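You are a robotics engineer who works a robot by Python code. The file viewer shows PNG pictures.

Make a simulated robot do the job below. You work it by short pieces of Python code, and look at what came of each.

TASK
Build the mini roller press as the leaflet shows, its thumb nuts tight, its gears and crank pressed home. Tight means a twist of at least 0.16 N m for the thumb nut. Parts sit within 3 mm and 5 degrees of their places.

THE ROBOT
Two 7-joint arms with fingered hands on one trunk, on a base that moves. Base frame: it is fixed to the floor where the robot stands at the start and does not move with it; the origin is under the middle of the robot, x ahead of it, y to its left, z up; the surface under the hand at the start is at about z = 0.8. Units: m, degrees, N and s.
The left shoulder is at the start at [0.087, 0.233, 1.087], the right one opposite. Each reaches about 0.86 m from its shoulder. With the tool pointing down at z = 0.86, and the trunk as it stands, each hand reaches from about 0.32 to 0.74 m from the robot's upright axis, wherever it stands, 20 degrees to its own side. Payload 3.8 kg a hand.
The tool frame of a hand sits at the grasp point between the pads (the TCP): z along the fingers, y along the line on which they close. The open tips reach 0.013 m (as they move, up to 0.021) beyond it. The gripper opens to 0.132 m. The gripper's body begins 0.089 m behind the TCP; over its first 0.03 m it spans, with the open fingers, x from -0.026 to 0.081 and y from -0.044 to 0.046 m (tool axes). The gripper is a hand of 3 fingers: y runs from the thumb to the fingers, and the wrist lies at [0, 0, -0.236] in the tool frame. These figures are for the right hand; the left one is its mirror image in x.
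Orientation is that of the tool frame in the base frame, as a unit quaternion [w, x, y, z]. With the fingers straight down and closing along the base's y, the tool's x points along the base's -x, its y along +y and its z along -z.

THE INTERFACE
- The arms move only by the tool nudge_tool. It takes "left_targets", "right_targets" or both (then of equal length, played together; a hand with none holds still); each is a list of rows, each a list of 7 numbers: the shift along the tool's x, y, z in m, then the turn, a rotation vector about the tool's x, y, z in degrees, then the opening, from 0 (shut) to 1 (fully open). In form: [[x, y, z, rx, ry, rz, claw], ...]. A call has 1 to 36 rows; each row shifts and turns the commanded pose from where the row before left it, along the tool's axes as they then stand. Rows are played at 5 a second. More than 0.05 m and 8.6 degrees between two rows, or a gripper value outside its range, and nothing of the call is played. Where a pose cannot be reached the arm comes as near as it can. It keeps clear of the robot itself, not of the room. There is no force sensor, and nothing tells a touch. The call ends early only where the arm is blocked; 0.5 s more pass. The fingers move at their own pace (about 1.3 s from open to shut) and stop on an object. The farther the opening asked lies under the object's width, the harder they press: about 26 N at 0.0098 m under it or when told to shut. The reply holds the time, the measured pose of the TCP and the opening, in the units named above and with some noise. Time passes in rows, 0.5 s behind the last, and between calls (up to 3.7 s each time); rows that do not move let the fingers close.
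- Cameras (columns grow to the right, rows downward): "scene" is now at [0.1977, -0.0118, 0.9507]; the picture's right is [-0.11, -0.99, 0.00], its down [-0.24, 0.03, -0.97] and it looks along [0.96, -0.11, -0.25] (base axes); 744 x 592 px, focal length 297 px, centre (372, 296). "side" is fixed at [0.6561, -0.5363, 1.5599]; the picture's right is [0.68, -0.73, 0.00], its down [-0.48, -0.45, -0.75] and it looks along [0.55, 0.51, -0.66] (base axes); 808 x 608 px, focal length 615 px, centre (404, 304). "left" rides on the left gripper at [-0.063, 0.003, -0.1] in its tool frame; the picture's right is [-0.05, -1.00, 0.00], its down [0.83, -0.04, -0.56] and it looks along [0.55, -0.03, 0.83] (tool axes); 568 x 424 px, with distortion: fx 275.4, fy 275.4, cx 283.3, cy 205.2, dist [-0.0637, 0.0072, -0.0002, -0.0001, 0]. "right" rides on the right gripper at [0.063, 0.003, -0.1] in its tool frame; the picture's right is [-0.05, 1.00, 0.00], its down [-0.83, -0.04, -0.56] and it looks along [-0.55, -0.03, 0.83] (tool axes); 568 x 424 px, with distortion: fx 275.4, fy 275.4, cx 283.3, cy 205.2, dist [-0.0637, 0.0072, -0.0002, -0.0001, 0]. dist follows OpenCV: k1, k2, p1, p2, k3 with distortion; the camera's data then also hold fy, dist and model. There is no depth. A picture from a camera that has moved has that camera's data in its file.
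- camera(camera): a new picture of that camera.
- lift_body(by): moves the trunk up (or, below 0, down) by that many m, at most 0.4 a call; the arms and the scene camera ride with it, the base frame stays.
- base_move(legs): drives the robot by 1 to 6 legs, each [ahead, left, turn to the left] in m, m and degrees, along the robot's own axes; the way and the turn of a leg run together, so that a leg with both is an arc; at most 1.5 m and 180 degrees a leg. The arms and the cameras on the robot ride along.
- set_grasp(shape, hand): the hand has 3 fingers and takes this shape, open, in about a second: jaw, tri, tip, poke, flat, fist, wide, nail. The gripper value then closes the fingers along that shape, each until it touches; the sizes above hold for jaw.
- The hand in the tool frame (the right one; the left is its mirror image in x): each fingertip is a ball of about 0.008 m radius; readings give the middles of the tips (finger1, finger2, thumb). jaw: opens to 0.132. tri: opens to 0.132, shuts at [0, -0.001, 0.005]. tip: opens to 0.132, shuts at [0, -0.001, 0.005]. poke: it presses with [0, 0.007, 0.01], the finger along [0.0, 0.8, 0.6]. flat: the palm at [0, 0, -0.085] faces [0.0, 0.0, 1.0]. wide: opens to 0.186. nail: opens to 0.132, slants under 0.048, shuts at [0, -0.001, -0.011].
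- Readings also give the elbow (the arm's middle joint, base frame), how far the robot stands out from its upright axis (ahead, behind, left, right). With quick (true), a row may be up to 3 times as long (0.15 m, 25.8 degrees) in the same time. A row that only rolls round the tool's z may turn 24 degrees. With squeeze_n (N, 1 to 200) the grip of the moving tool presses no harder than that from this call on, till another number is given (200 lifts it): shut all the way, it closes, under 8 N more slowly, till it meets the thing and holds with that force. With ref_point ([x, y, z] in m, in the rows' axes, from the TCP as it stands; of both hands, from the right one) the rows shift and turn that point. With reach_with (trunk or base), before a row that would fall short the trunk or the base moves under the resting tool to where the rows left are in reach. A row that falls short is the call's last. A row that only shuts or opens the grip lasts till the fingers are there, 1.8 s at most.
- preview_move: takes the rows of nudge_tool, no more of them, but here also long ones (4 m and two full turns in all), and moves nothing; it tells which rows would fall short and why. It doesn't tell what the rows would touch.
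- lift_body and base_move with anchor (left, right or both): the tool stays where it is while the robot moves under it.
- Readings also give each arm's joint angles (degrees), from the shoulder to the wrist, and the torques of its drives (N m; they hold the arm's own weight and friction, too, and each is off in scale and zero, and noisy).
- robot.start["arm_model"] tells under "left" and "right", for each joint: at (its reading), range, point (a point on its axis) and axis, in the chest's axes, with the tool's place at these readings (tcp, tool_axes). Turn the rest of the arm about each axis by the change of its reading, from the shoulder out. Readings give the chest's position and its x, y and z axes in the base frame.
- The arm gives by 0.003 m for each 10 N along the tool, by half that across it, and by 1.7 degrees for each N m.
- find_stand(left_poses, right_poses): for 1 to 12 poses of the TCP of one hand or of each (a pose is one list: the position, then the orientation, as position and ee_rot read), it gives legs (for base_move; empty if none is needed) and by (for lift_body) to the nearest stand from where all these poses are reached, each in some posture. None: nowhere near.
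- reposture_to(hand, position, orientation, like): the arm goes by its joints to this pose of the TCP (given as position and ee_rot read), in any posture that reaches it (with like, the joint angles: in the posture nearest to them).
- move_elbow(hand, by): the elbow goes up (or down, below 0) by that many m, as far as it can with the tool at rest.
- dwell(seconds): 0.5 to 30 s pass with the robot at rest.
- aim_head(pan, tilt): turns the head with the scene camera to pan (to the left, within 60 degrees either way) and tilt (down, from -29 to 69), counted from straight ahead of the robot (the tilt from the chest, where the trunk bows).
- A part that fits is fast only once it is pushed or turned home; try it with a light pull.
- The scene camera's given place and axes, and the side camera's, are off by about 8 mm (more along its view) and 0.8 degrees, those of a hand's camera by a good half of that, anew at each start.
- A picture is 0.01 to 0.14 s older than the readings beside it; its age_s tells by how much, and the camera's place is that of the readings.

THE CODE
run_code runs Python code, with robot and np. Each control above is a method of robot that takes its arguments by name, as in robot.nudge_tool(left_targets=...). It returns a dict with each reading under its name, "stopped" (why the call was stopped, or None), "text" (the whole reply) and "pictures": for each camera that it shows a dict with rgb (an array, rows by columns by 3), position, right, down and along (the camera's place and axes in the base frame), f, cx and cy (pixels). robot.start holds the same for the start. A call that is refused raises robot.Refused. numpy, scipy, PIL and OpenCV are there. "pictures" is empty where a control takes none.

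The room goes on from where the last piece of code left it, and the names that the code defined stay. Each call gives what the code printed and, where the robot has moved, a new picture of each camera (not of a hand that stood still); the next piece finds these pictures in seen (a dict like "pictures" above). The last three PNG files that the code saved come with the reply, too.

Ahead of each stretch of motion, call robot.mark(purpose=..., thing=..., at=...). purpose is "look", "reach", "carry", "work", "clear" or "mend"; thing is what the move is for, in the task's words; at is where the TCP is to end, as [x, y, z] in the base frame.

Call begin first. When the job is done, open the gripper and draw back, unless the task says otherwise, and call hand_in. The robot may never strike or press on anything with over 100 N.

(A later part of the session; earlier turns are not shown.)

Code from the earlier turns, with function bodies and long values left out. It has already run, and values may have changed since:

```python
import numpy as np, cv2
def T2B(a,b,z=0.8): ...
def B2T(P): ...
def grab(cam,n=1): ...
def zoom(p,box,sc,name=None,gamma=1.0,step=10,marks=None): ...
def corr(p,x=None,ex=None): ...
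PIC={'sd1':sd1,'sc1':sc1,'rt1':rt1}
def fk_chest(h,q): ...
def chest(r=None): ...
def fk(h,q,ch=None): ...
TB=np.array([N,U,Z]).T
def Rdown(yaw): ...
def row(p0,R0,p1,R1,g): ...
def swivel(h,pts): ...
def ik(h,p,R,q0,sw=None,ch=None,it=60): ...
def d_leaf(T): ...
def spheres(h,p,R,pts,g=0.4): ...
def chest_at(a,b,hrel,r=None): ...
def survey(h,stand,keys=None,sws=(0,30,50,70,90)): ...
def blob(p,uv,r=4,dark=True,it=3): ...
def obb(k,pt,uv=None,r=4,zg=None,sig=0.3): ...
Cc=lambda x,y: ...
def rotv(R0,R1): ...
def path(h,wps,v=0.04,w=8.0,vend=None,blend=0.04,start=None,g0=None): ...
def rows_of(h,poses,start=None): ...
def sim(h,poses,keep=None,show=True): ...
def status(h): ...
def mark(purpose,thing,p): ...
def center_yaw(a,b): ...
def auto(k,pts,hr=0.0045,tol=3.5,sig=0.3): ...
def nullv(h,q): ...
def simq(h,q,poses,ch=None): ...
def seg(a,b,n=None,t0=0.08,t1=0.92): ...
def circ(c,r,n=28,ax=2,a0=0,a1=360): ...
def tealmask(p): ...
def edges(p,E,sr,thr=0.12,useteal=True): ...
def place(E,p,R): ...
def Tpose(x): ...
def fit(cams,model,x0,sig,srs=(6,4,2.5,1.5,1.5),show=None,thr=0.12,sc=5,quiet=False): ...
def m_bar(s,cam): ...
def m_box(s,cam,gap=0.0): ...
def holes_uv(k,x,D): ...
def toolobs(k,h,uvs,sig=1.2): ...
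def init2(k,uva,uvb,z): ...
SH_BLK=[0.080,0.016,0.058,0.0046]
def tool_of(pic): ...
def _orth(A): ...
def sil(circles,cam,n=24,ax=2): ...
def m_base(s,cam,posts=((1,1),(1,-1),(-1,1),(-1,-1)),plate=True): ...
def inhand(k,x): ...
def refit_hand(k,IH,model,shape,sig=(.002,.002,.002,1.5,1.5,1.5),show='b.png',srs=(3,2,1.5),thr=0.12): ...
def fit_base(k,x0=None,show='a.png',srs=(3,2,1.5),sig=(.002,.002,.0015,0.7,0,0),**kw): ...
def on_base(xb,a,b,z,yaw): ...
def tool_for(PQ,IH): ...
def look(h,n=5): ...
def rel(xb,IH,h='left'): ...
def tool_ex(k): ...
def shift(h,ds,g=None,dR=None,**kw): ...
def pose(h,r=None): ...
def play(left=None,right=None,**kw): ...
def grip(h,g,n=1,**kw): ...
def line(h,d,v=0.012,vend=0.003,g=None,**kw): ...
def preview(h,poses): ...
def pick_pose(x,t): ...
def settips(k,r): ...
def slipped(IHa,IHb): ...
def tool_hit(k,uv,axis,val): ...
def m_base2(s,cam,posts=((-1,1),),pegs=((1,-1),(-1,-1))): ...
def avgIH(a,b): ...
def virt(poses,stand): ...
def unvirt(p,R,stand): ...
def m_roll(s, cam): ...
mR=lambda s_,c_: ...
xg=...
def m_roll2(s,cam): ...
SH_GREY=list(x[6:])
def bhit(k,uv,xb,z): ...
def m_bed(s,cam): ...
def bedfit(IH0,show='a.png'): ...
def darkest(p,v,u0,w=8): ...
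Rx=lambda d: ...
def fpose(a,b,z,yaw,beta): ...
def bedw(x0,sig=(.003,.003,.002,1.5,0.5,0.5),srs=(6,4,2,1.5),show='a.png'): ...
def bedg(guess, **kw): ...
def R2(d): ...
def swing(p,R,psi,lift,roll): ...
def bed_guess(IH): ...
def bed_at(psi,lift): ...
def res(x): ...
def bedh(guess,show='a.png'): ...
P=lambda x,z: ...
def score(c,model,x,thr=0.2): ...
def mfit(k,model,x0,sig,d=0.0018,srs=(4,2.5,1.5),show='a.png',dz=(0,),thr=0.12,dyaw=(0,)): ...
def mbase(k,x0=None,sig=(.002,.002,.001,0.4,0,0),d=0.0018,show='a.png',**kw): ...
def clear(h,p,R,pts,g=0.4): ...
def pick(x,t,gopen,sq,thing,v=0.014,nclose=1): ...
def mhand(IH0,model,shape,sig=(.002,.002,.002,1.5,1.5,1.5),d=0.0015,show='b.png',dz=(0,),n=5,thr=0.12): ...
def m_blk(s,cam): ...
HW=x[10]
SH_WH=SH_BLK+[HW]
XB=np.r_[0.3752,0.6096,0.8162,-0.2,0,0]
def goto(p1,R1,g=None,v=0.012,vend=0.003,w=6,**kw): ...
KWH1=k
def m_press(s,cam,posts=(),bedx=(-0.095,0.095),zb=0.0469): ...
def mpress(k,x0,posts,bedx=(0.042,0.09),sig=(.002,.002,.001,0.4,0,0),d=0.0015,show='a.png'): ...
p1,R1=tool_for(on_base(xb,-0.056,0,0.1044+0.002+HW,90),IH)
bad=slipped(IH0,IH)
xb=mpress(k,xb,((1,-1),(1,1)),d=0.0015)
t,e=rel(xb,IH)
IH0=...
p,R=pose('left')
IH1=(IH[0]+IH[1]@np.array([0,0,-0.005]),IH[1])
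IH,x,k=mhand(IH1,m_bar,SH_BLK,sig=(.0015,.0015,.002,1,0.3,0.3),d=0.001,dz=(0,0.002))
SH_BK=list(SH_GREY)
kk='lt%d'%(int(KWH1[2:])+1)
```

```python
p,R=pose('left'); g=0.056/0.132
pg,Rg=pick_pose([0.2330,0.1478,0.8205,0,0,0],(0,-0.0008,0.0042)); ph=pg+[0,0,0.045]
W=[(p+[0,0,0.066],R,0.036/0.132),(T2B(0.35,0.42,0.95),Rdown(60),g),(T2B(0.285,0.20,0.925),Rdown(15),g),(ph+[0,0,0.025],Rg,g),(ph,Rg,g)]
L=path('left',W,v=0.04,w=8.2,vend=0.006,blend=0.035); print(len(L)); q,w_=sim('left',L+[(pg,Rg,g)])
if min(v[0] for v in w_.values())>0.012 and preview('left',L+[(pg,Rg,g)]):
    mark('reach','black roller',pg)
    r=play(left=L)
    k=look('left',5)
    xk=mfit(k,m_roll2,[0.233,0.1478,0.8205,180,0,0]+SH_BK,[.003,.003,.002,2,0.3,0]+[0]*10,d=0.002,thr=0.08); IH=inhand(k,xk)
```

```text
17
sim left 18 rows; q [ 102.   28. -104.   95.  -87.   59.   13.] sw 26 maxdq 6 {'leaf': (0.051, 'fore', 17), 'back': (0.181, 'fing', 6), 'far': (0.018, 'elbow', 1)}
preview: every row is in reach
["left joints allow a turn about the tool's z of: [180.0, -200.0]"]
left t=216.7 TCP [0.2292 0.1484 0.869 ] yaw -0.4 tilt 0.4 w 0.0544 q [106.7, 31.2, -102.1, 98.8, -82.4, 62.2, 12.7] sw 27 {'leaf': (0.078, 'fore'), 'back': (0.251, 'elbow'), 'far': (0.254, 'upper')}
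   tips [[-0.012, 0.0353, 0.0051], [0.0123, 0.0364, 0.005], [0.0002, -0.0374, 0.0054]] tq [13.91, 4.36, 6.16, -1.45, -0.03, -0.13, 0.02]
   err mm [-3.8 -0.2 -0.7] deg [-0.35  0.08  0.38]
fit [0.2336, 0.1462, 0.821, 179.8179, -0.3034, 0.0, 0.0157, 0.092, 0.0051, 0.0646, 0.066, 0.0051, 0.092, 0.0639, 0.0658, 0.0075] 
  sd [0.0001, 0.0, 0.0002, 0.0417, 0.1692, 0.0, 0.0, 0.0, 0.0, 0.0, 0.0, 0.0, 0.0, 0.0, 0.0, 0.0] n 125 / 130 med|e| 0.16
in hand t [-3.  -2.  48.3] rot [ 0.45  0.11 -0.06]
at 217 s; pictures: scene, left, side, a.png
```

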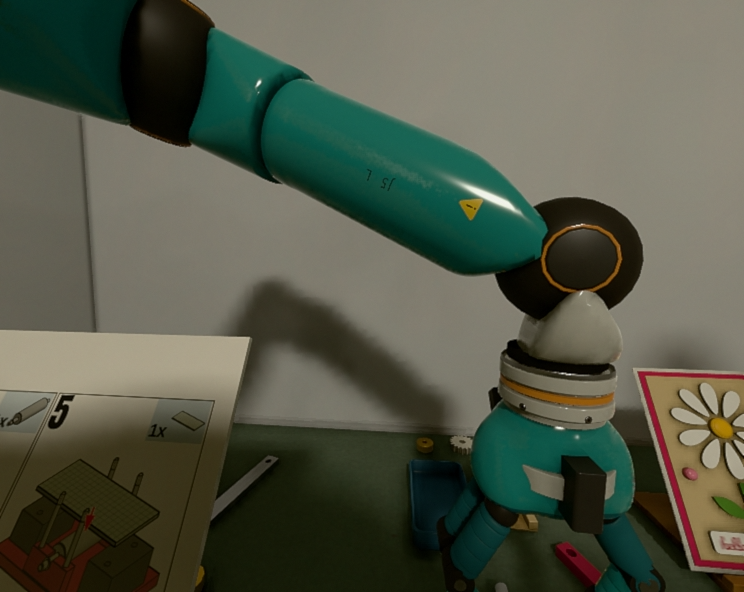

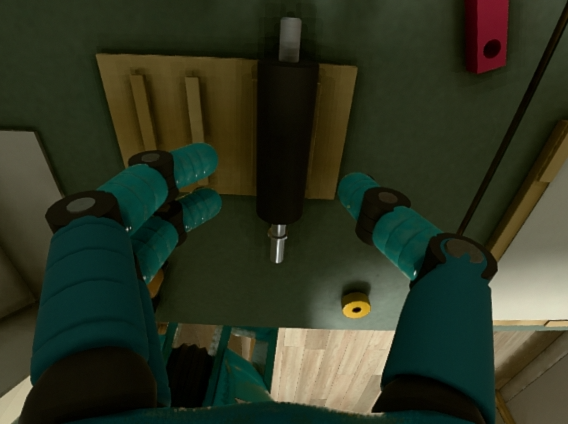

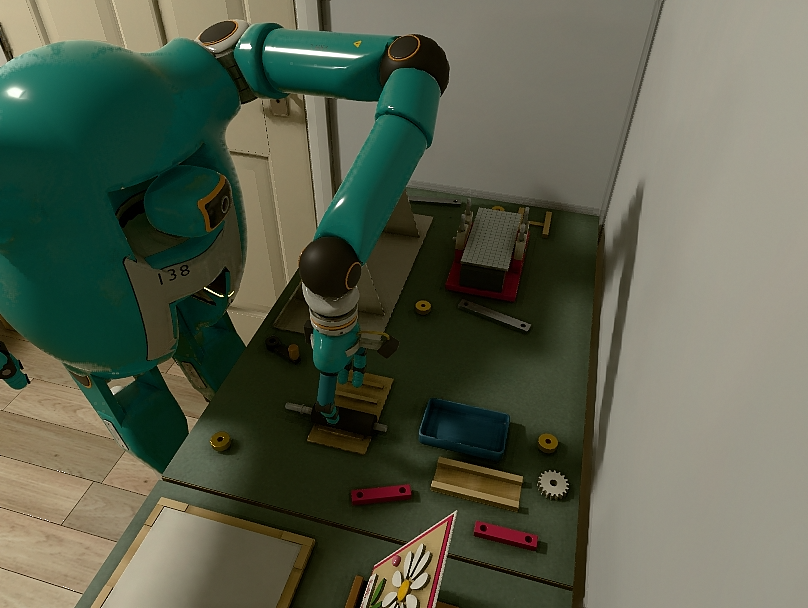

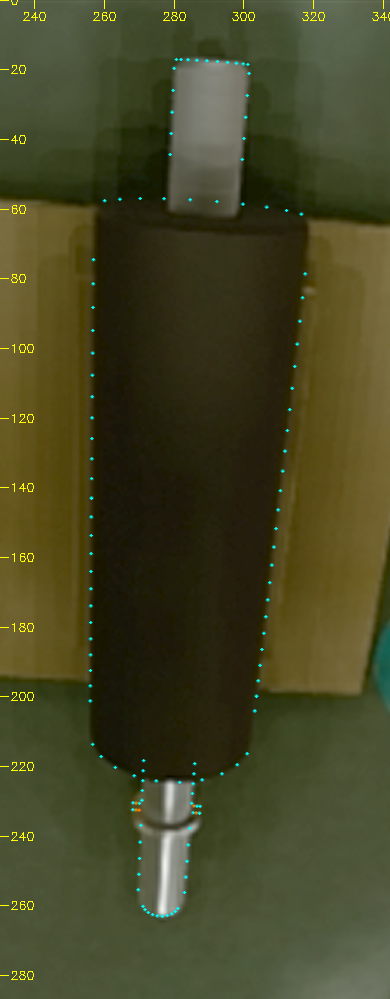

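```python
KBK=k
pick([xk[0],xk[1],xk[2],xk[3]-180,0,0],(-0.002,-0.0008,0.0025),0.052/0.132,18,'black roller',nclose=1)
IH0=(np.array([-0.002,-0.0008,0.0025]),np.diag([1.,-1,-1]))
IH,x,k=mhand(IH0,m_roll2,SH_BK,sig=(.002,.002,.0015,1.5,1,0),d=0.0015,thr=0.08)
p,R=pose('left')
pA,RA=tool_for(on_base(XB,-0.001,0,0.1044+0.0157+0.008,180),(IH[0],Rx(0)@IH[1]))
print(B2T(pA),np.degrees(rotv(Rdown(0),RA)))
```

```text
["left joints allow a turn about the tool's z of: [180.0, -160.0]"]
left t=219.9 TCP [0.2295 0.147  0.8221] yaw -0.2 tilt 0.2 w 0.0259 q [102.3, 28.4, -104.5, 95.9, -86.8, 58.7, 13.5] sw 26 {'leaf': (0.051, 'fore'), 'back': (0.249, 'elbow'), 'far': (0.254, 'upper')}
   tips [[-0.0124, 0.0224, 0.0042], [0.0115, 0.0214, 0.005], [-0.0009, -0.0202, 0.0039]] tq [14.22, 4.1, 6.09, -1.2, 0.03, 0.27, 0.0]
   err mm [-2.2 -0.  -1.4] deg [0.16 0.04 0.05]
fit [0.2333, 0.1479, 0.82, 179.9557, -0.3674, 0.2239, 0.0157, 0.092, 0.0051, 0.0646, 0.066, 0.0051, 0.092, 0.0639, 0.0658, 0.0075] 
  sd [0.0001, 0.0, 0.0001, 0.0348, 0.1439, 0.0, 0.0, 0.0, 0.0, 0.0, 0.0, 0.0, 0.0, 0.0, 0.0, 0.0] n 108 / 130 med|e| 0.25
in hand t [-2.4  0.2  2.5] rot [ 0.    0.13 -0.18]
[0.37176472 0.60946026 0.94682364] [-0.00070362 -0.13221268  0.37837937]
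at 220 s; pictures: scene, left, side, b.png
```

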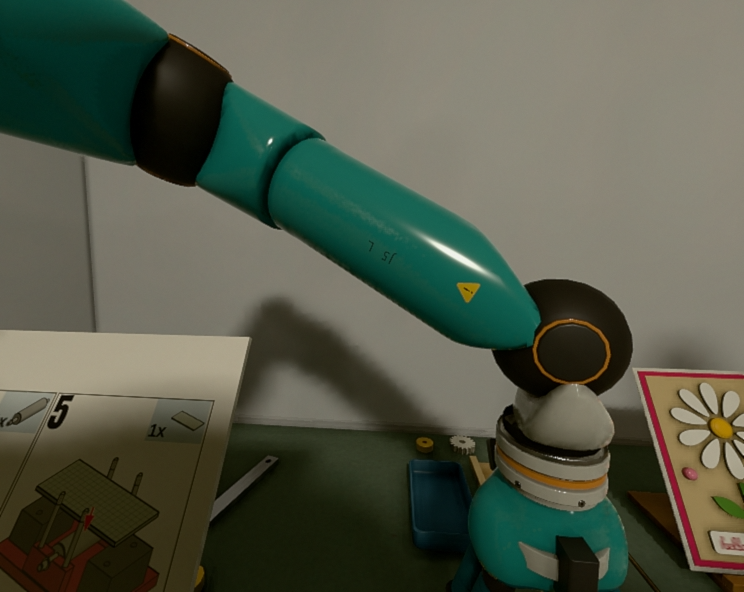

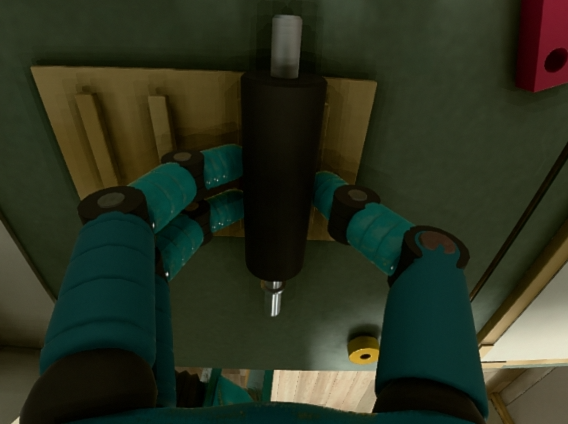

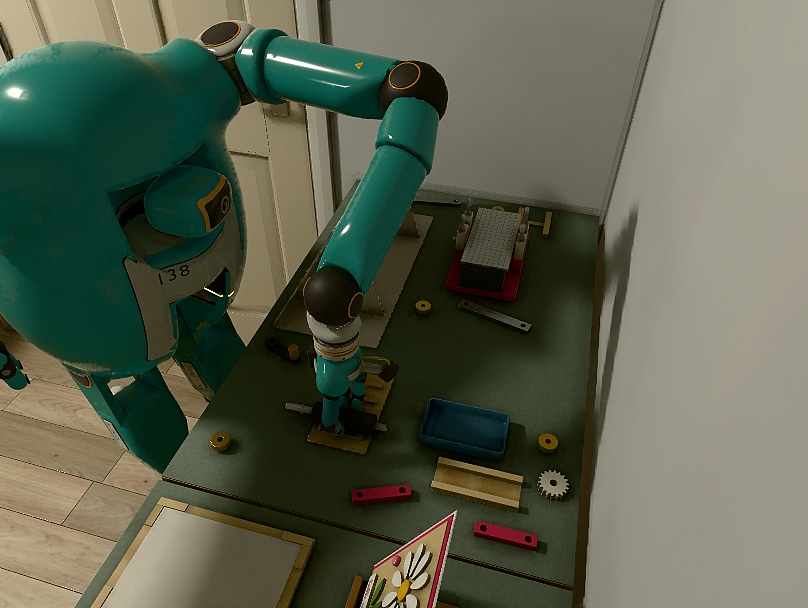

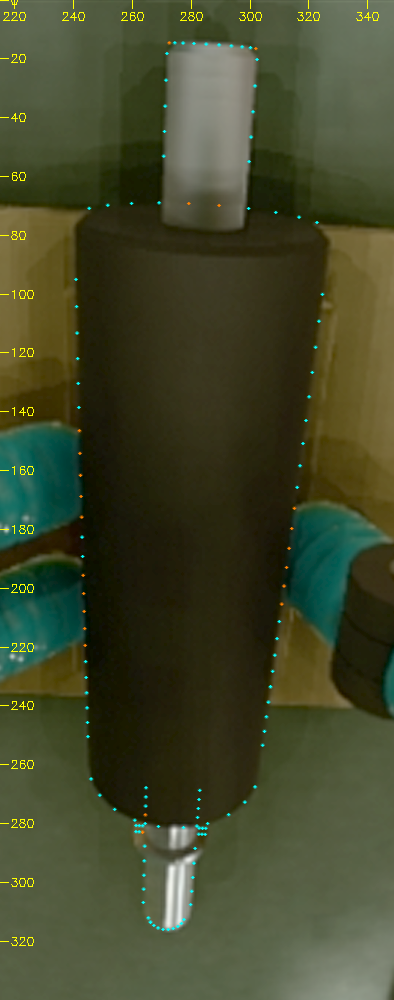

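```python
W=[(p+[0,0,0.055],R,0),(T2B(0.35,0.26,0.93),R,0),(T2B(0.372,0.45,0.95),RA,0),(pA+TB@np.array([0,-0.04,0.002]),RA,0),(pA,RA,0)]
L=path('left',W,v=0.038,w=8.2,vend=0.005,blend=0.04); print(len(L)); q,w_=sim('left',[(a,b,0.22) for a,b,_ in L])
print('tip clearance to leaflet',min(d_leaf(B2T(np.array([a+b@(IH[0]+IH[1]@np.array([0.092,0,0]))])))[0] for a,b,_ in L))
mark('carry','black roller',pA)
r=play(left=L); IH0=IH
IH,x,k=mhand(IH0,m_roll2,SH_BK,sig=(.0015,.0015,.0015,1,1,0),d=0.001,thr=0.08); slipped(IH0,IH)
xb=mbase(k,XB,posts=((1,1),(1,-1)),plate=False,sig=(.002,.002,.001,0.4,0,0)); rel(xb,IH)
```

```text
18
sim left 18 rows; q [ 101.  100. -107.  102.  -76.   70.  -56.] sw 24 maxdq 6 {'leaf': (0.061, 'fore', 0), 'back': (0.128, 'cam', 12), 'far': (0.032, 'elbow', 17)}
tip clearance to leaflet 0.13467895472184976
["left joints allow a turn about the tool's z of: [110.0, -220.0]"]
left t=223.9 TCP [0.3681 0.6104 0.9476] yaw -0.3 tilt 0.6 w 0.0259 q [98.4, 99.7, -104.4, 102.2, -76.7, 69.5, -55.0] sw 24 {'leaf': (0.124, 'fore'), 'back': (0.133, 'cam'), 'far': (0.029, 'elbow')}
   tips [[-0.0124, 0.0224, 0.0042], [0.0115, 0.0214, 0.005], [-0.0009, -0.0202, 0.0039]] tq [9.06, 2.2, 7.59, -2.04, -0.11, -0.15, 0.05]
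   err mm [-3.6  1.   0.8] deg [ 0.05 -0.44 -0.09]
fit [0.3729, 0.6102, 0.9445, 180.0644, 0.0675, 0.0672, 0.0157, 0.092, 0.0051, 0.0646, 0.066, 0.0051, 0.092, 0.0639, 0.0658, 0.0075] 
  sd [0.0001, 0.0, 0.0001, 0.0377, 0.1348, 0.0, 0.0, 0.0, 0.0, 0.0, 0.0, 0.0, 0.0, 0.0, 0.0, 0.0] n 109 / 130 med|e| 0.25
in hand t [-2.5  0.1  2.7] rot [ 0.    0.35 -0.36]
slip mm 0.2 deg 0.3
fit [0.3752, 0.6096, 0.8155, -0.0632, 0.0, 0.0, 0.112, 0.058, 0.1044, 0.0143, 0.1325, 0.218] 
  sd [0.0001, 0.0001, 0.0002, 0.1029, 0.0, 0.0, 0.0, 0.0, 0.0, 0.0, 0.0, 0.0] n 43 / 48 med|e| 0.25
part on base mm [ -2.32   0.65 129.01] yaw,pitch,roll [-179.87    0.07    0.07]
at 224 s; pictures: scene, left, side, b.png, a.png
```

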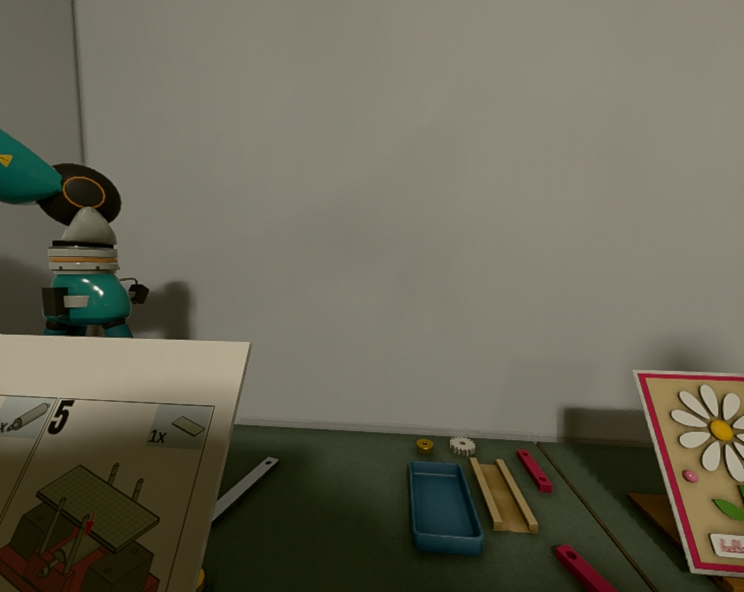

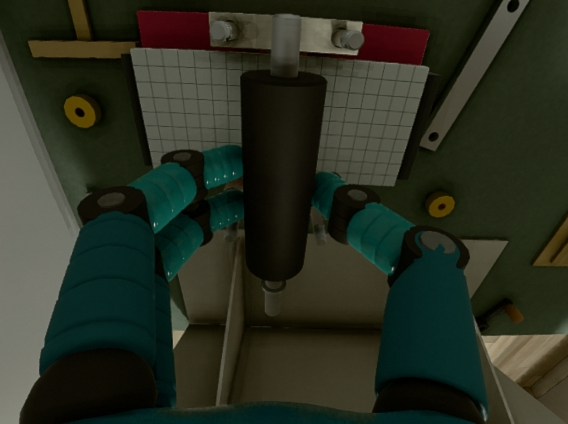

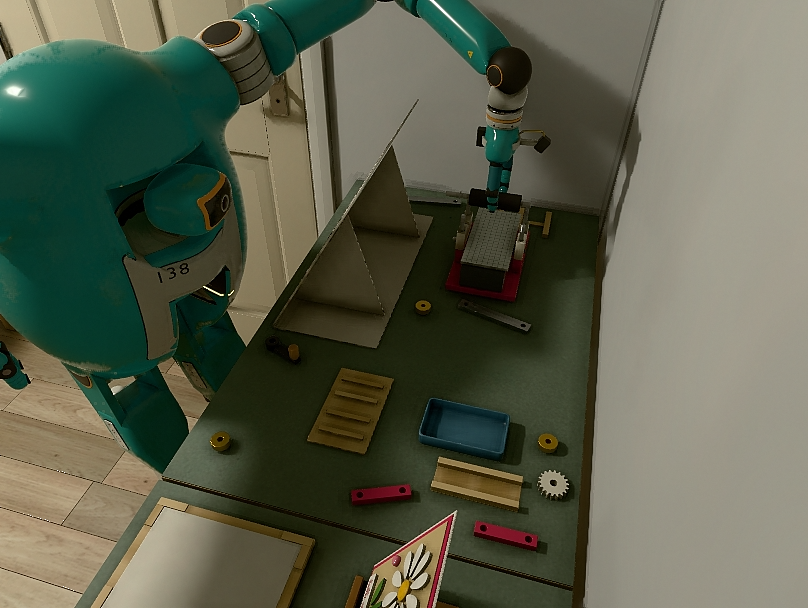

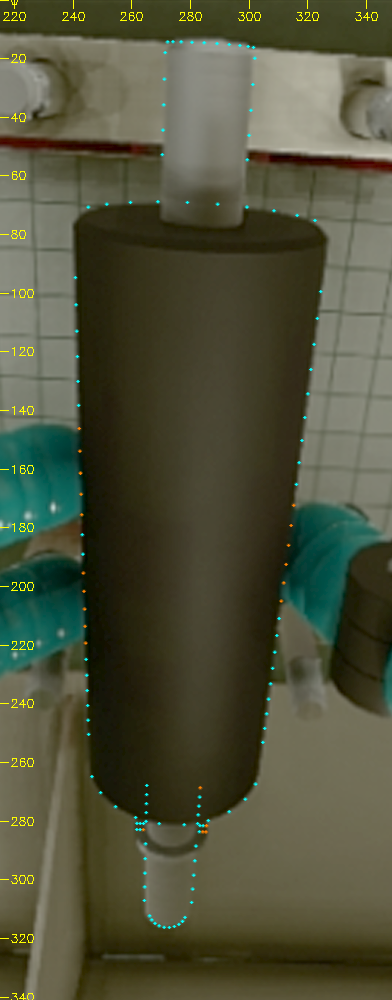

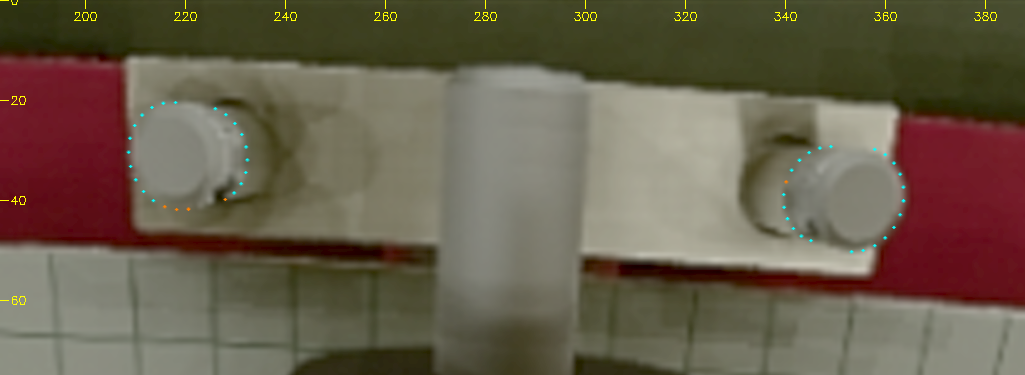

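```python
t,e=rel(xb,IH)
r=line('left',(-0.001-t[0],-t[1],0.089-t[2]),v=0.012,vend=0.003,g=0); IH0=IH
IH,x,k=mhand(IH0,m_roll2,SH_BK,sig=(.0015,.0015,.0015,1,1,0),d=0.0005,thr=0.08); slipped(IH0,IH)
xb=mbase(k,xb,posts=((1,1),(1,-1)),plate=False,sig=(.002,.002,.001,0.4,0,0)); rel(xb,IH)
def m_wtop(s,cam):
    E=[seg((sx*0.04,-0.008,0),(sx*0.04,0.008,0),8,0.15,0.85) for sx in(1,-1)]
    for sy in(1,-1): E+=[seg((sx*0.009,sy*0.008,0),(sx*0.021,sy*0.008,0),10) for sx in(1,-1)]+[seg((sx*0.035,sy*0.008,0),(sx*0.0395,sy*0.008,0),4) for sx in(1,-1)]
    return np.vstack(E)
P,Q=on_base(xb,0.056,0,0.070,90)
xw=fit([corr(PIC[k])],m_wtop,list(B2T(P))+[90+xb[3],0,0],[.001,.001,.0007,1,0,0],srs=(4,3,1.5),show='c.png')
Pb,Qb=Tpose(xb); print('rear white on base',(Qb.T@(Tpose(xw)[0]-Pb)*1000).round(2))
```

```text
part on base mm [ -2.32   0.65 129.01] yaw,pitch,roll [-179.87    0.07    0.07]
["left joints allow a turn about the tool's z of: [110.0, -220.0]"]
left t=225.6 TCP [0.3697 0.6084 0.9082] yaw -0.1 tilt 0.7 w 0.026 q [93.7, 97.0, -105.7, 101.3, -78.2, 63.4, -54.3] sw 28 {'leaf': (0.103, 'fore'), 'back': (0.132, 'cam'), 'far': (0.035, 'elbow')}
   tips [[-0.0124, 0.0224, 0.0042], [0.0115, 0.0214, 0.005], [-0.0009, -0.0202, 0.0039]] tq [9.11, 3.81, 7.09, -1.94, -0.09, -0.19, 0.05]
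   err mm [-2.  -1.1  1.1] deg [ 0.03 -0.31 -0.17]
fit [0.3759, 0.6093, 0.9064, -180.228, 0.845, -0.0454, 0.0157, 0.092, 0.0051, 0.0646, 0.066, 0.0051, 0.092, 0.0639, 0.0658, 0.0075] 
  sd [0.0001, 0.0, 0.0002, 0.0474, 0.1525, 0.0, 0.0, 0.0, 0.0, 0.0, 0.0, 0.0, 0.0, 0.0, 0.0, 0.0] n 104 / 130 med|e| 0.35
in hand t [-2.8  0.   2.3] rot [ 0.   -0.24 -0.12]
slip mm 0.5 deg 0.6
fit [0.3765, 0.6099, 0.8172, -0.2926, 0.0, 0.0, 0.112, 0.058, 0.1044, 0.0143, 0.1325, 0.218] 
  sd [0.0, 0.0001, 0.0001, 0.0625, 0.0, 0.0, 0.0, 0.0, 0.0, 0.0, 0.0, 0.0] n 47 / 48 med|e| 0.20
part on base mm [-0.58 -0.62 89.19] yaw,pitch,roll [-179.94    0.85   -0.05]
fit [0.4329, 0.61, 0.8876, 89.8966, 0.0, 0.0] 
  sd [0.0, 0.0001, 0.0002, 0.052, 0.0, 0.0] n 61 / 72 med|e| 0.14
rear white on base [56.47  0.39 70.37]
at 226 s; pictures: scene, left, side, b.png, a.png, c.png
```

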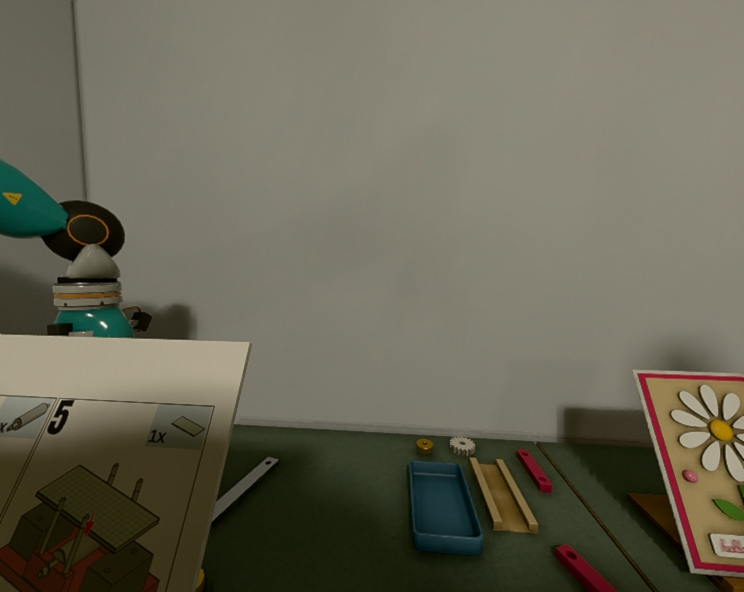

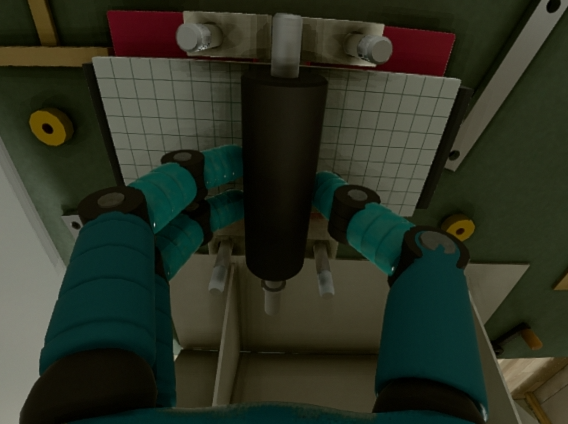

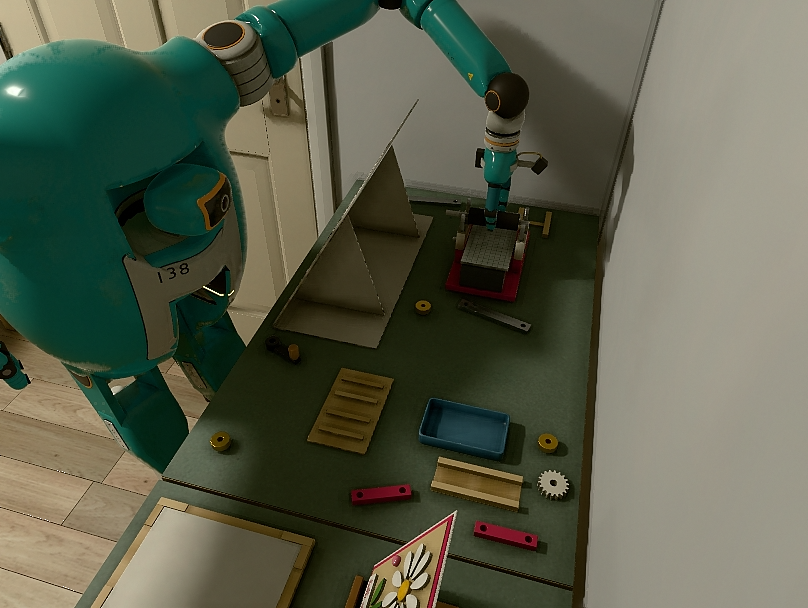

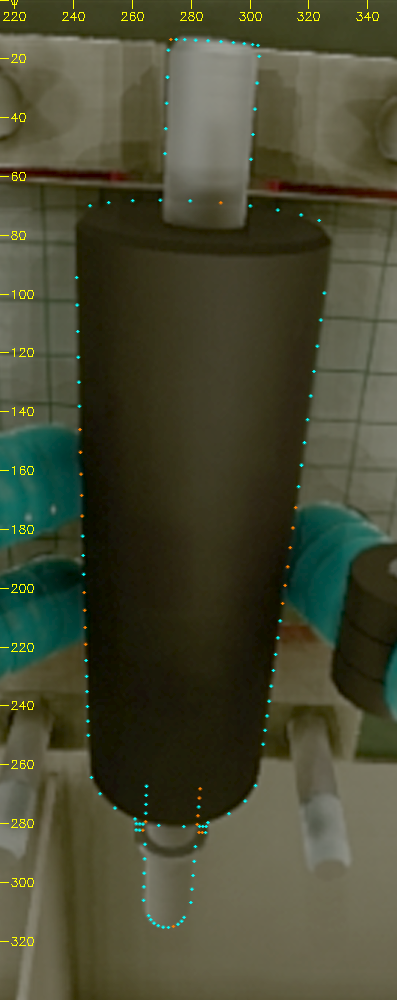

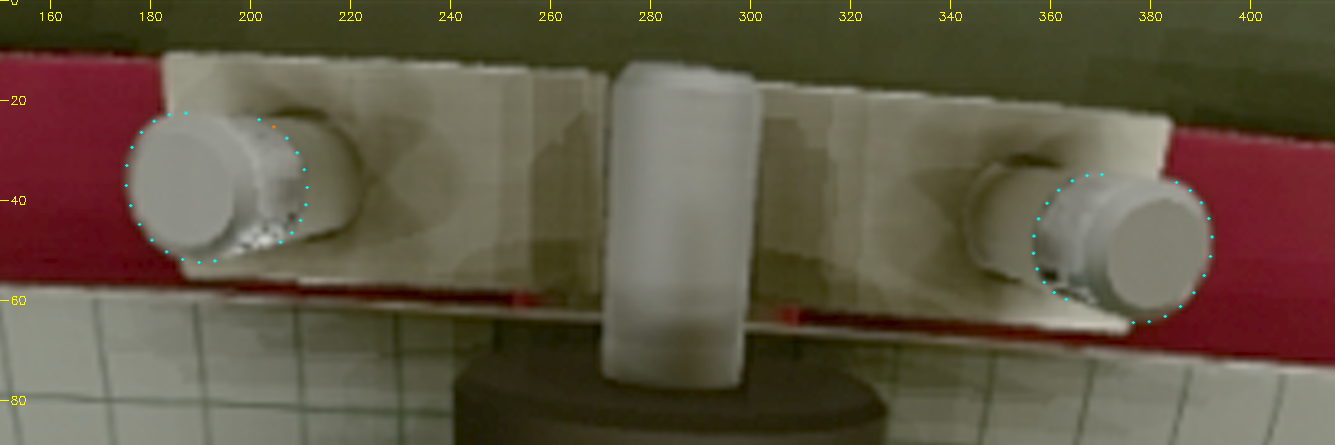

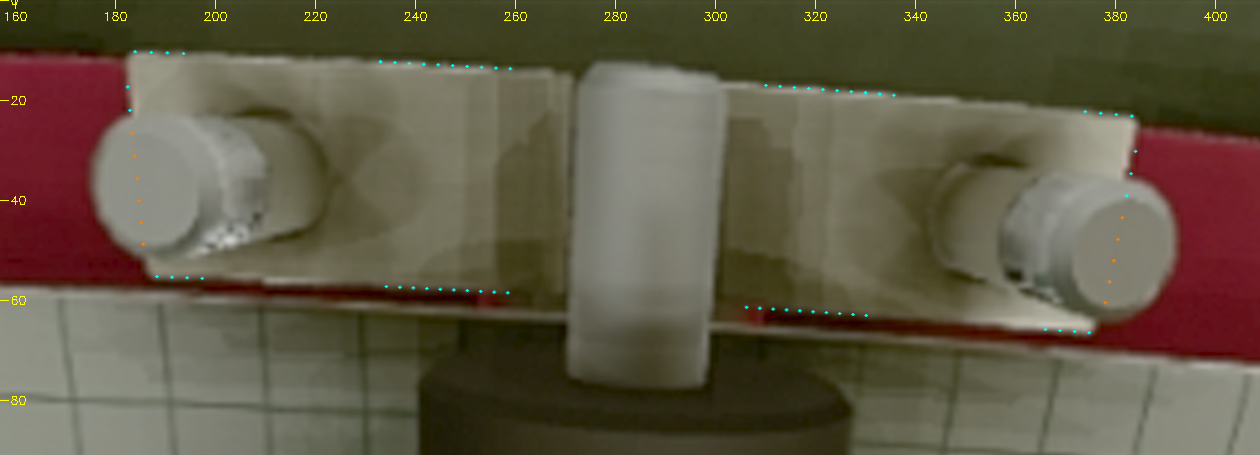

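```python
D=[(0,0.0009,-0.002),(0,0,-0.004),(0,0,-0.005),(0,0,-0.004),(0,0,-0.004),(0,0,-0.003),(0,0,-0.002),(0,0,-0.0015)]
p,R=pose('left'); mark('carry','black roller',p-[0,0,0.0255])
r=shift('left',D,g=0); IH0=IH
IH,x,k=mhand(IH0,m_roll2,SH_BK,sig=(.0015,.0015,.0015,1,1,0),d=0.0005,thr=0.08); slipped(IH0,IH)
xb=mbase(k,xb,posts=((1,1),(1,-1)),plate=False,sig=(.002,.002,.001,0.4,0,0)); rel(xb,IH)
```

```text
["left joints allow a turn about the tool's z of: [110.0, -230.0]"]
left t=227.5 TCP [0.3711 0.6083 0.891 ] yaw -0.1 tilt 0.8 w 0.0287 q [94.8, 95.4, -110.0, 100.3, -78.0, 59.9, -54.5] sw 31 {'leaf': (0.096, 'fore'), 'back': (0.13, 'cam'), 'far': (0.041, 'elbow')}
   tips [[-0.0116, 0.0229, 0.0043], [0.0122, 0.0215, 0.0049], [-0.0005, -0.0199, 0.0028]] tq [2.18, 0.08, 0.55, -0.05, 0.01, -0.39, 0.04]
   err mm [-2.  -1.8  7.9] deg [ 0.24 -0.19 -0.22]
fit [0.3751, 0.6078, 0.8829, 179.8038, -2.2523, 0.1242, 0.0157, 0.092, 0.0051, 0.0646, 0.066, 0.0051, 0.092, 0.0639, 0.0658, 0.0075] 
  sd [0.0001, 0.0, 0.0003, 0.0593, 0.2311, 0.0, 0.0, 0.0, 0.0, 0.0, 0.0, 0.0, 0.0, 0.0, 0.0, 0.0] n 88 / 130 med|e| 0.51
in hand t [-1.7 -0.3  8.4] rot [ 0.01  3.01 -0.13]
slip mm 6.2 deg 3.2
fit [0.3756, 0.6094, 0.8161, -0.321, 0.0, 0.0, 0.112, 0.058, 0.1044, 0.0143, 0.1325, 0.218] 
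  sd [0.0, 0.0001, 0.0001, 0.0485, 0.0, 0.0, 0.0, 0.0, 0.0, 0.0, 0.0, 0.0] n 46 / 48 med|e| 0.15
part on base mm [-0.49 -1.54 66.73] yaw,pitch,roll [-179.88   -2.25    0.12]
at 228 s; pictures: scene, left, side, b.png, a.png
```

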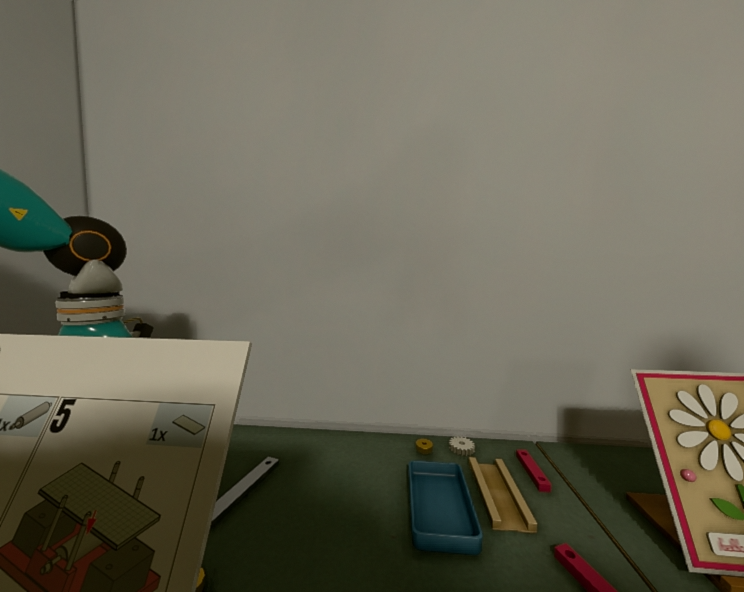

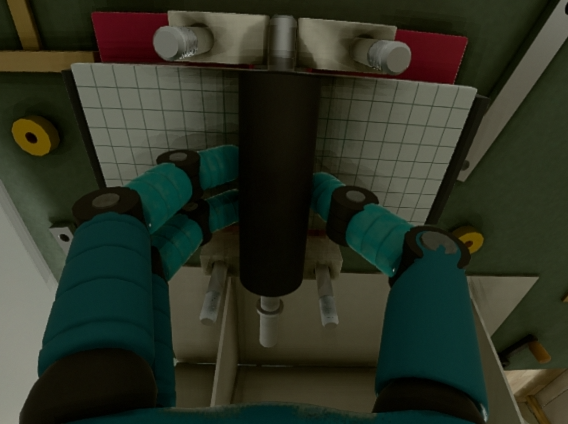

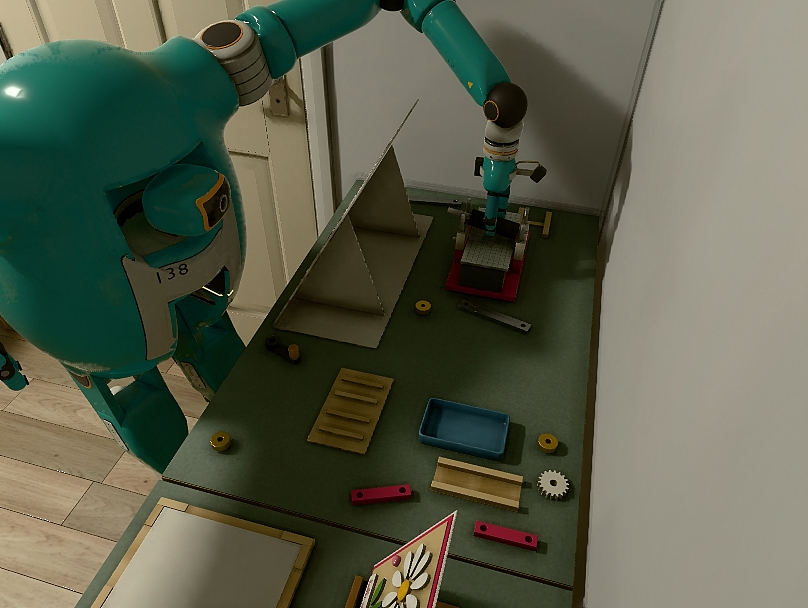

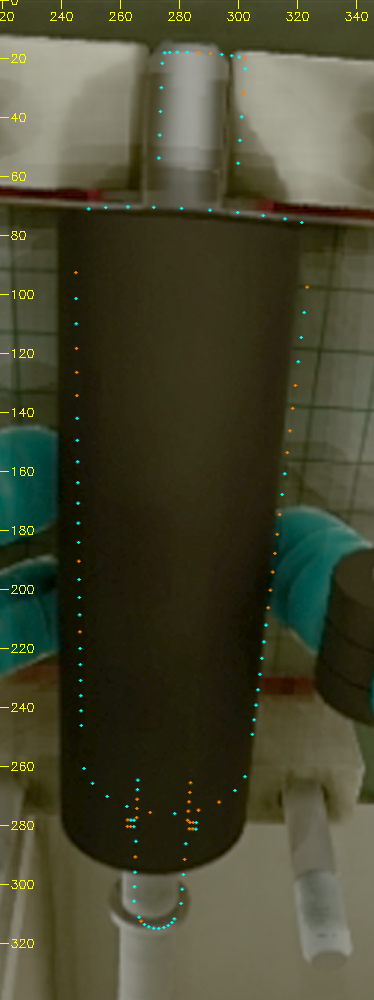

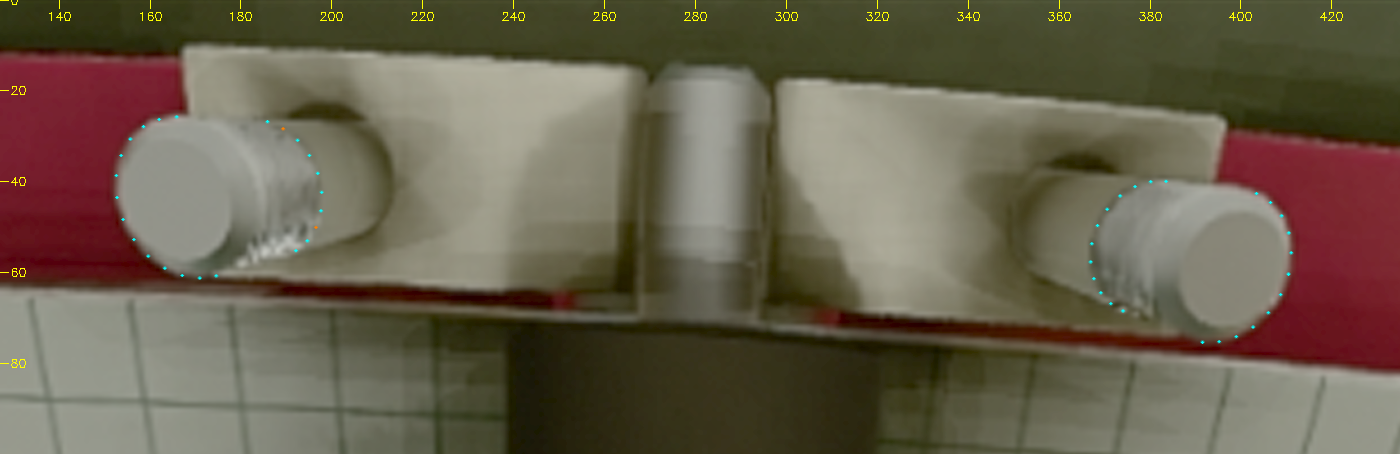

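```python
best=None; c=corr(PIC[k])
for pt in(-8,-12,-16):
    for z in(0.886,0.889,0.892):
        for a in(0.373,0.376,0.379):
            x=fit([c],m_roll2,[a,0.6095,z,180,pt,0]+SH_BK,[.002,.002,.002,1.5,3,0]+[0]*10,srs=(6,4,2,1.5),thr=0.08,quiet=True); s_=score(c,m_roll2,x,0.1)
            if best is None or s_>best[0]: best=(s_,x)
x=fit([c],m_roll2,best[1],[.002,.002,.002,1.5,3,0]+[0]*10,srs=(1.5,),thr=0.08,show='a.png'); IH=inhand(k,x); rel(xb,IH)
P,Q=Tpose(x); Pb,Qb=Tpose(xb)
for nm,v in(('drum front bottom',(0.046,0,-0.0157)),('drum rear bottom',(-0.046,0,-0.0157)),('collar bottom',(0.064,0,-0.0075)),('rear shaft end',(-0.0646,0,0))): print(nm,(Qb.T@(P+Q@np.array(v)-Pb)*1000).round(1))
sd=grab('side',8); zoom(sd,(435,180,545,270),11,'b.png',0.5,step=10)
zoom(PIC[k],(180,200,380,360),6,'c.png',0.5)
```

```text
fit [0.3762, 0.6097, 0.8927, 179.8691, -10.7752, 0.0, 0.0157, 0.092, 0.0051, 0.0646, 0.066, 0.0051, 0.092, 0.0639, 0.0658, 0.0075] 
  sd [0.0001, 0.0, 0.0001, 0.0403, 0.1182, 0.0, 0.0, 0.0, 0.0, 0.0, 0.0, 0.0, 0.0, 0.0, 0.0, 0.0] n 104 / 130 med|e| 0.24
in hand t [-2.9  1.5 -1.5] rot [-0.1  11.53 -0.2 ]
part on base mm [ 0.6   0.35 76.61] yaw,pitch,roll [-179.81  -10.78    0.  ]
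drum front bottom [-47.5   0.2  69.8]
drum rear bottom [42.8  0.5 52.6]
collar bottom [-63.7   0.1  81.2]
rear shaft end [64.1  0.6 64.5]
at 228 s; pictures: a.png, b.png, c.png
```

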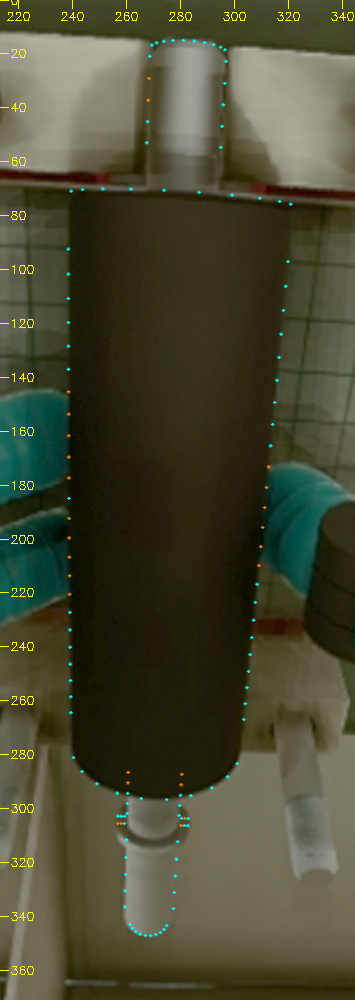

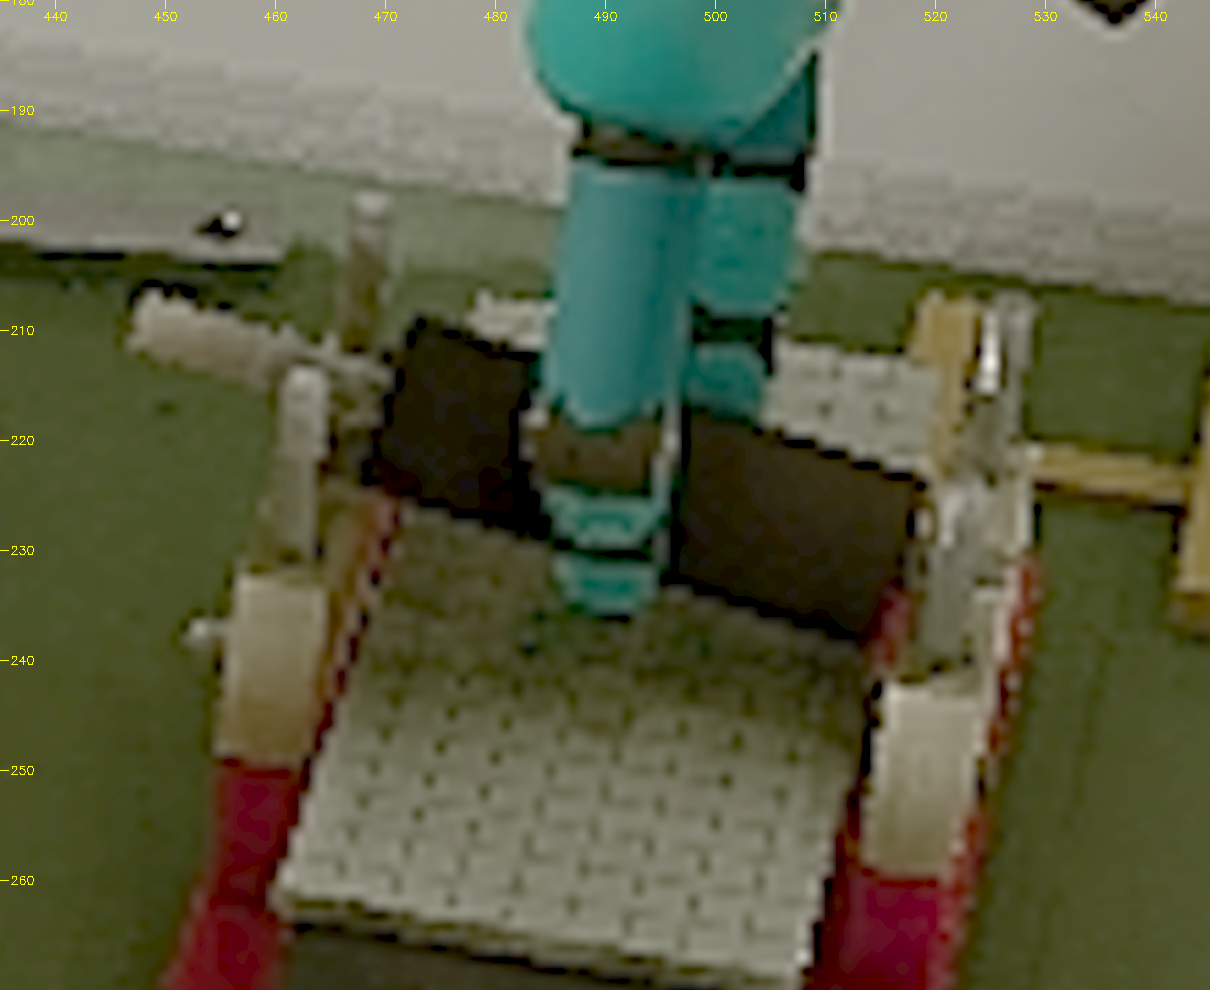

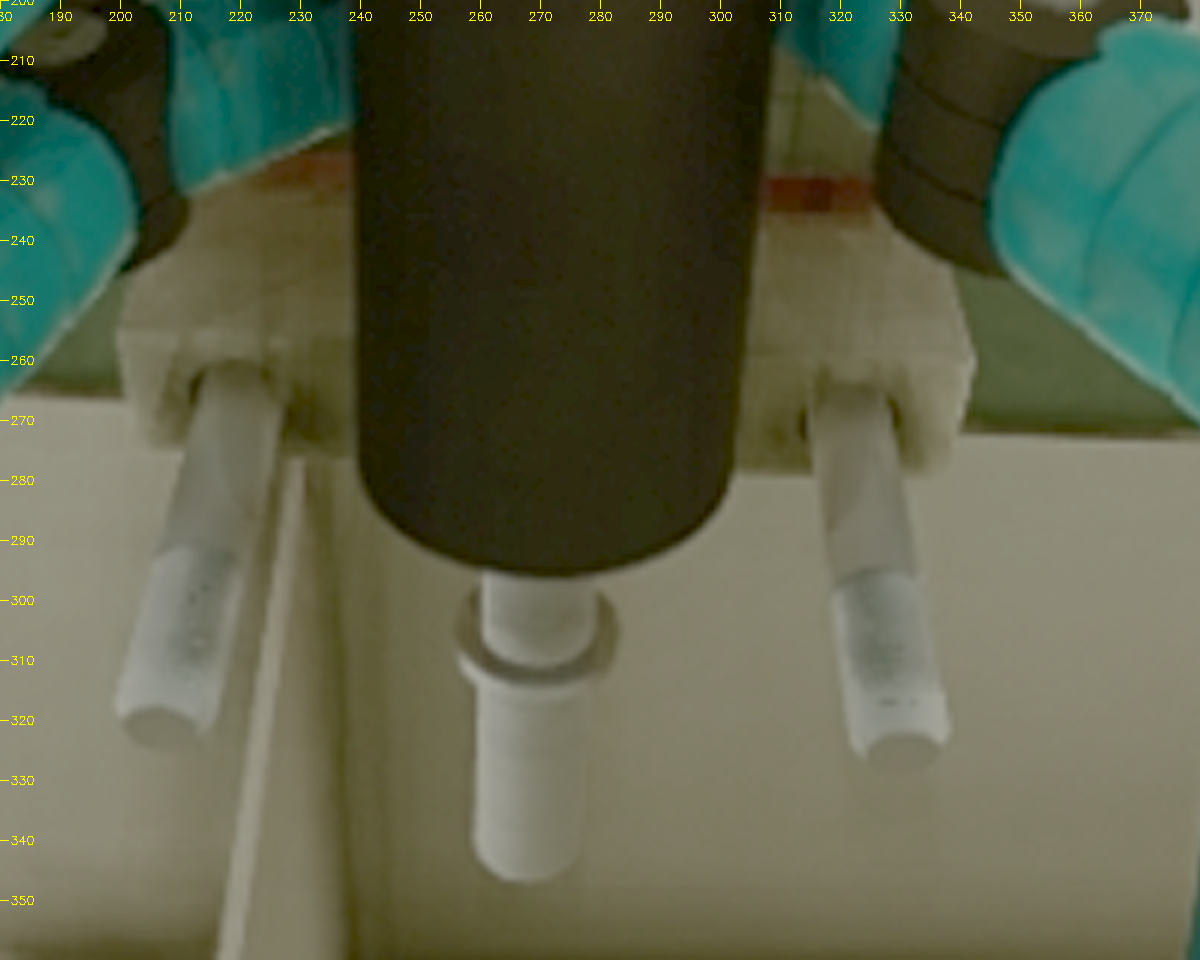

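```python
p,R=pose('left')
p2,R2_=tool_for(on_base(xb,0.0004,0.0003,0.0895,180),IH)
print(B2T(p2),np.degrees(rotv(R,R2_)))
off=np.array([0,0,0.0075])   # the arm is held this far above its aim
mark('mend','black roller',p2)
L=[(p+[0,0,0.004],R,0),(p+off+[0,0,0.002],R,0)]+[(a+off,b,0) for a,b,_ in path('left',[(p2,R2_,0)],v=0.005,w=3.5,start=(p+[0,0,0.002],R))]
sim('left',[(p2,R2_,0.22),(p2-[0,0,0.027],R2_,0.22)])
r=play(left=L); IH0=IH
IH,x,k=mhand(IH0,m_roll2,SH_BK,sig=(.002,.002,.002,1,3,0),d=0.001,thr=0.08,dz=(-0.002,0.001)); slipped(IH0,IH)
xb=mbase(k,xb,posts=((1,1),(1,-1),(-1,1),(-1,-1)),plate=False,sig=(.002,.002,.001,0.4,0,0)); rel(xb,IH)
```

```text
[0.37345334 0.60814096 0.90357811] [ -0.01455588 -10.77475575   0.21239538]
sim left 2 rows; q [  94.  100. -112.  109.  -93.   49.  -44.] sw 32 maxdq 13 {'leaf': (0.071, 'fore', 1), 'back': (0.149, 'cam', 0), 'far': (0.022, 'elbow', 0)}
["left joints allow a turn about the tool's z of: [120.0, -210.0]"]
left t=229.3 TCP [0.3709 0.6087 0.9024] yaw -0.1 tilt 11.3 w 0.0286 q [95.1, 102.4, -109.3, 111.0, -90.8, 52.8, -45.0] sw 28 {'leaf': (0.085, 'fore'), 'back': (0.151, 'cam'), 'far': (0.019, 'elbow')}
   tips [[-0.0116, 0.0229, 0.0043], [0.0119, 0.0215, 0.0052], [-0.0005, -0.0199, 0.0028]] tq [7.83, 3.08, 7.38, -1.89, -0.24, -0.39, 0.03]
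   err mm [-2.5  0.5 -8.7] deg [ 0.3   0.2  -0.47]
fit [0.375, 0.6118, 0.9024, 179.8565, 0.6856, 0.295, 0.0157, 0.092, 0.0051, 0.0646, 0.066, 0.0051, 0.092, 0.0639, 0.0658, 0.0075] 
  sd [0.0, 0.0, 0.0001, 0.0365, 0.1258, 0.0, 0.0, 0.0, 0.0, 0.0, 0.0, 0.0, 0.0, 0.0, 0.0, 0.0] n 111 / 130 med|e| 0.24
in hand t [-2.7  1.2  0.2] rot [-0.09 10.47 -0.08]
slip mm 1.8 deg 1.1
fit [0.3747, 0.6106, 0.8159, -0.2265, 0.0, 0.0, 0.112, 0.058, 0.1044, 0.0143, 0.1325, 0.218] 
  sd [0.0, 0.0, 0.0001, 0.0331, 0.0, 0.0, 0.0, 0.0, 0.0, 0.0, 0.0, 0.0] n 94 / 96 med|e| 0.38
part on base mm [ 0.33  1.21 86.48] yaw,pitch,roll [-179.92    0.69    0.3 ]
at 229 s; pictures: scene, left, side, b.png, a.png
```

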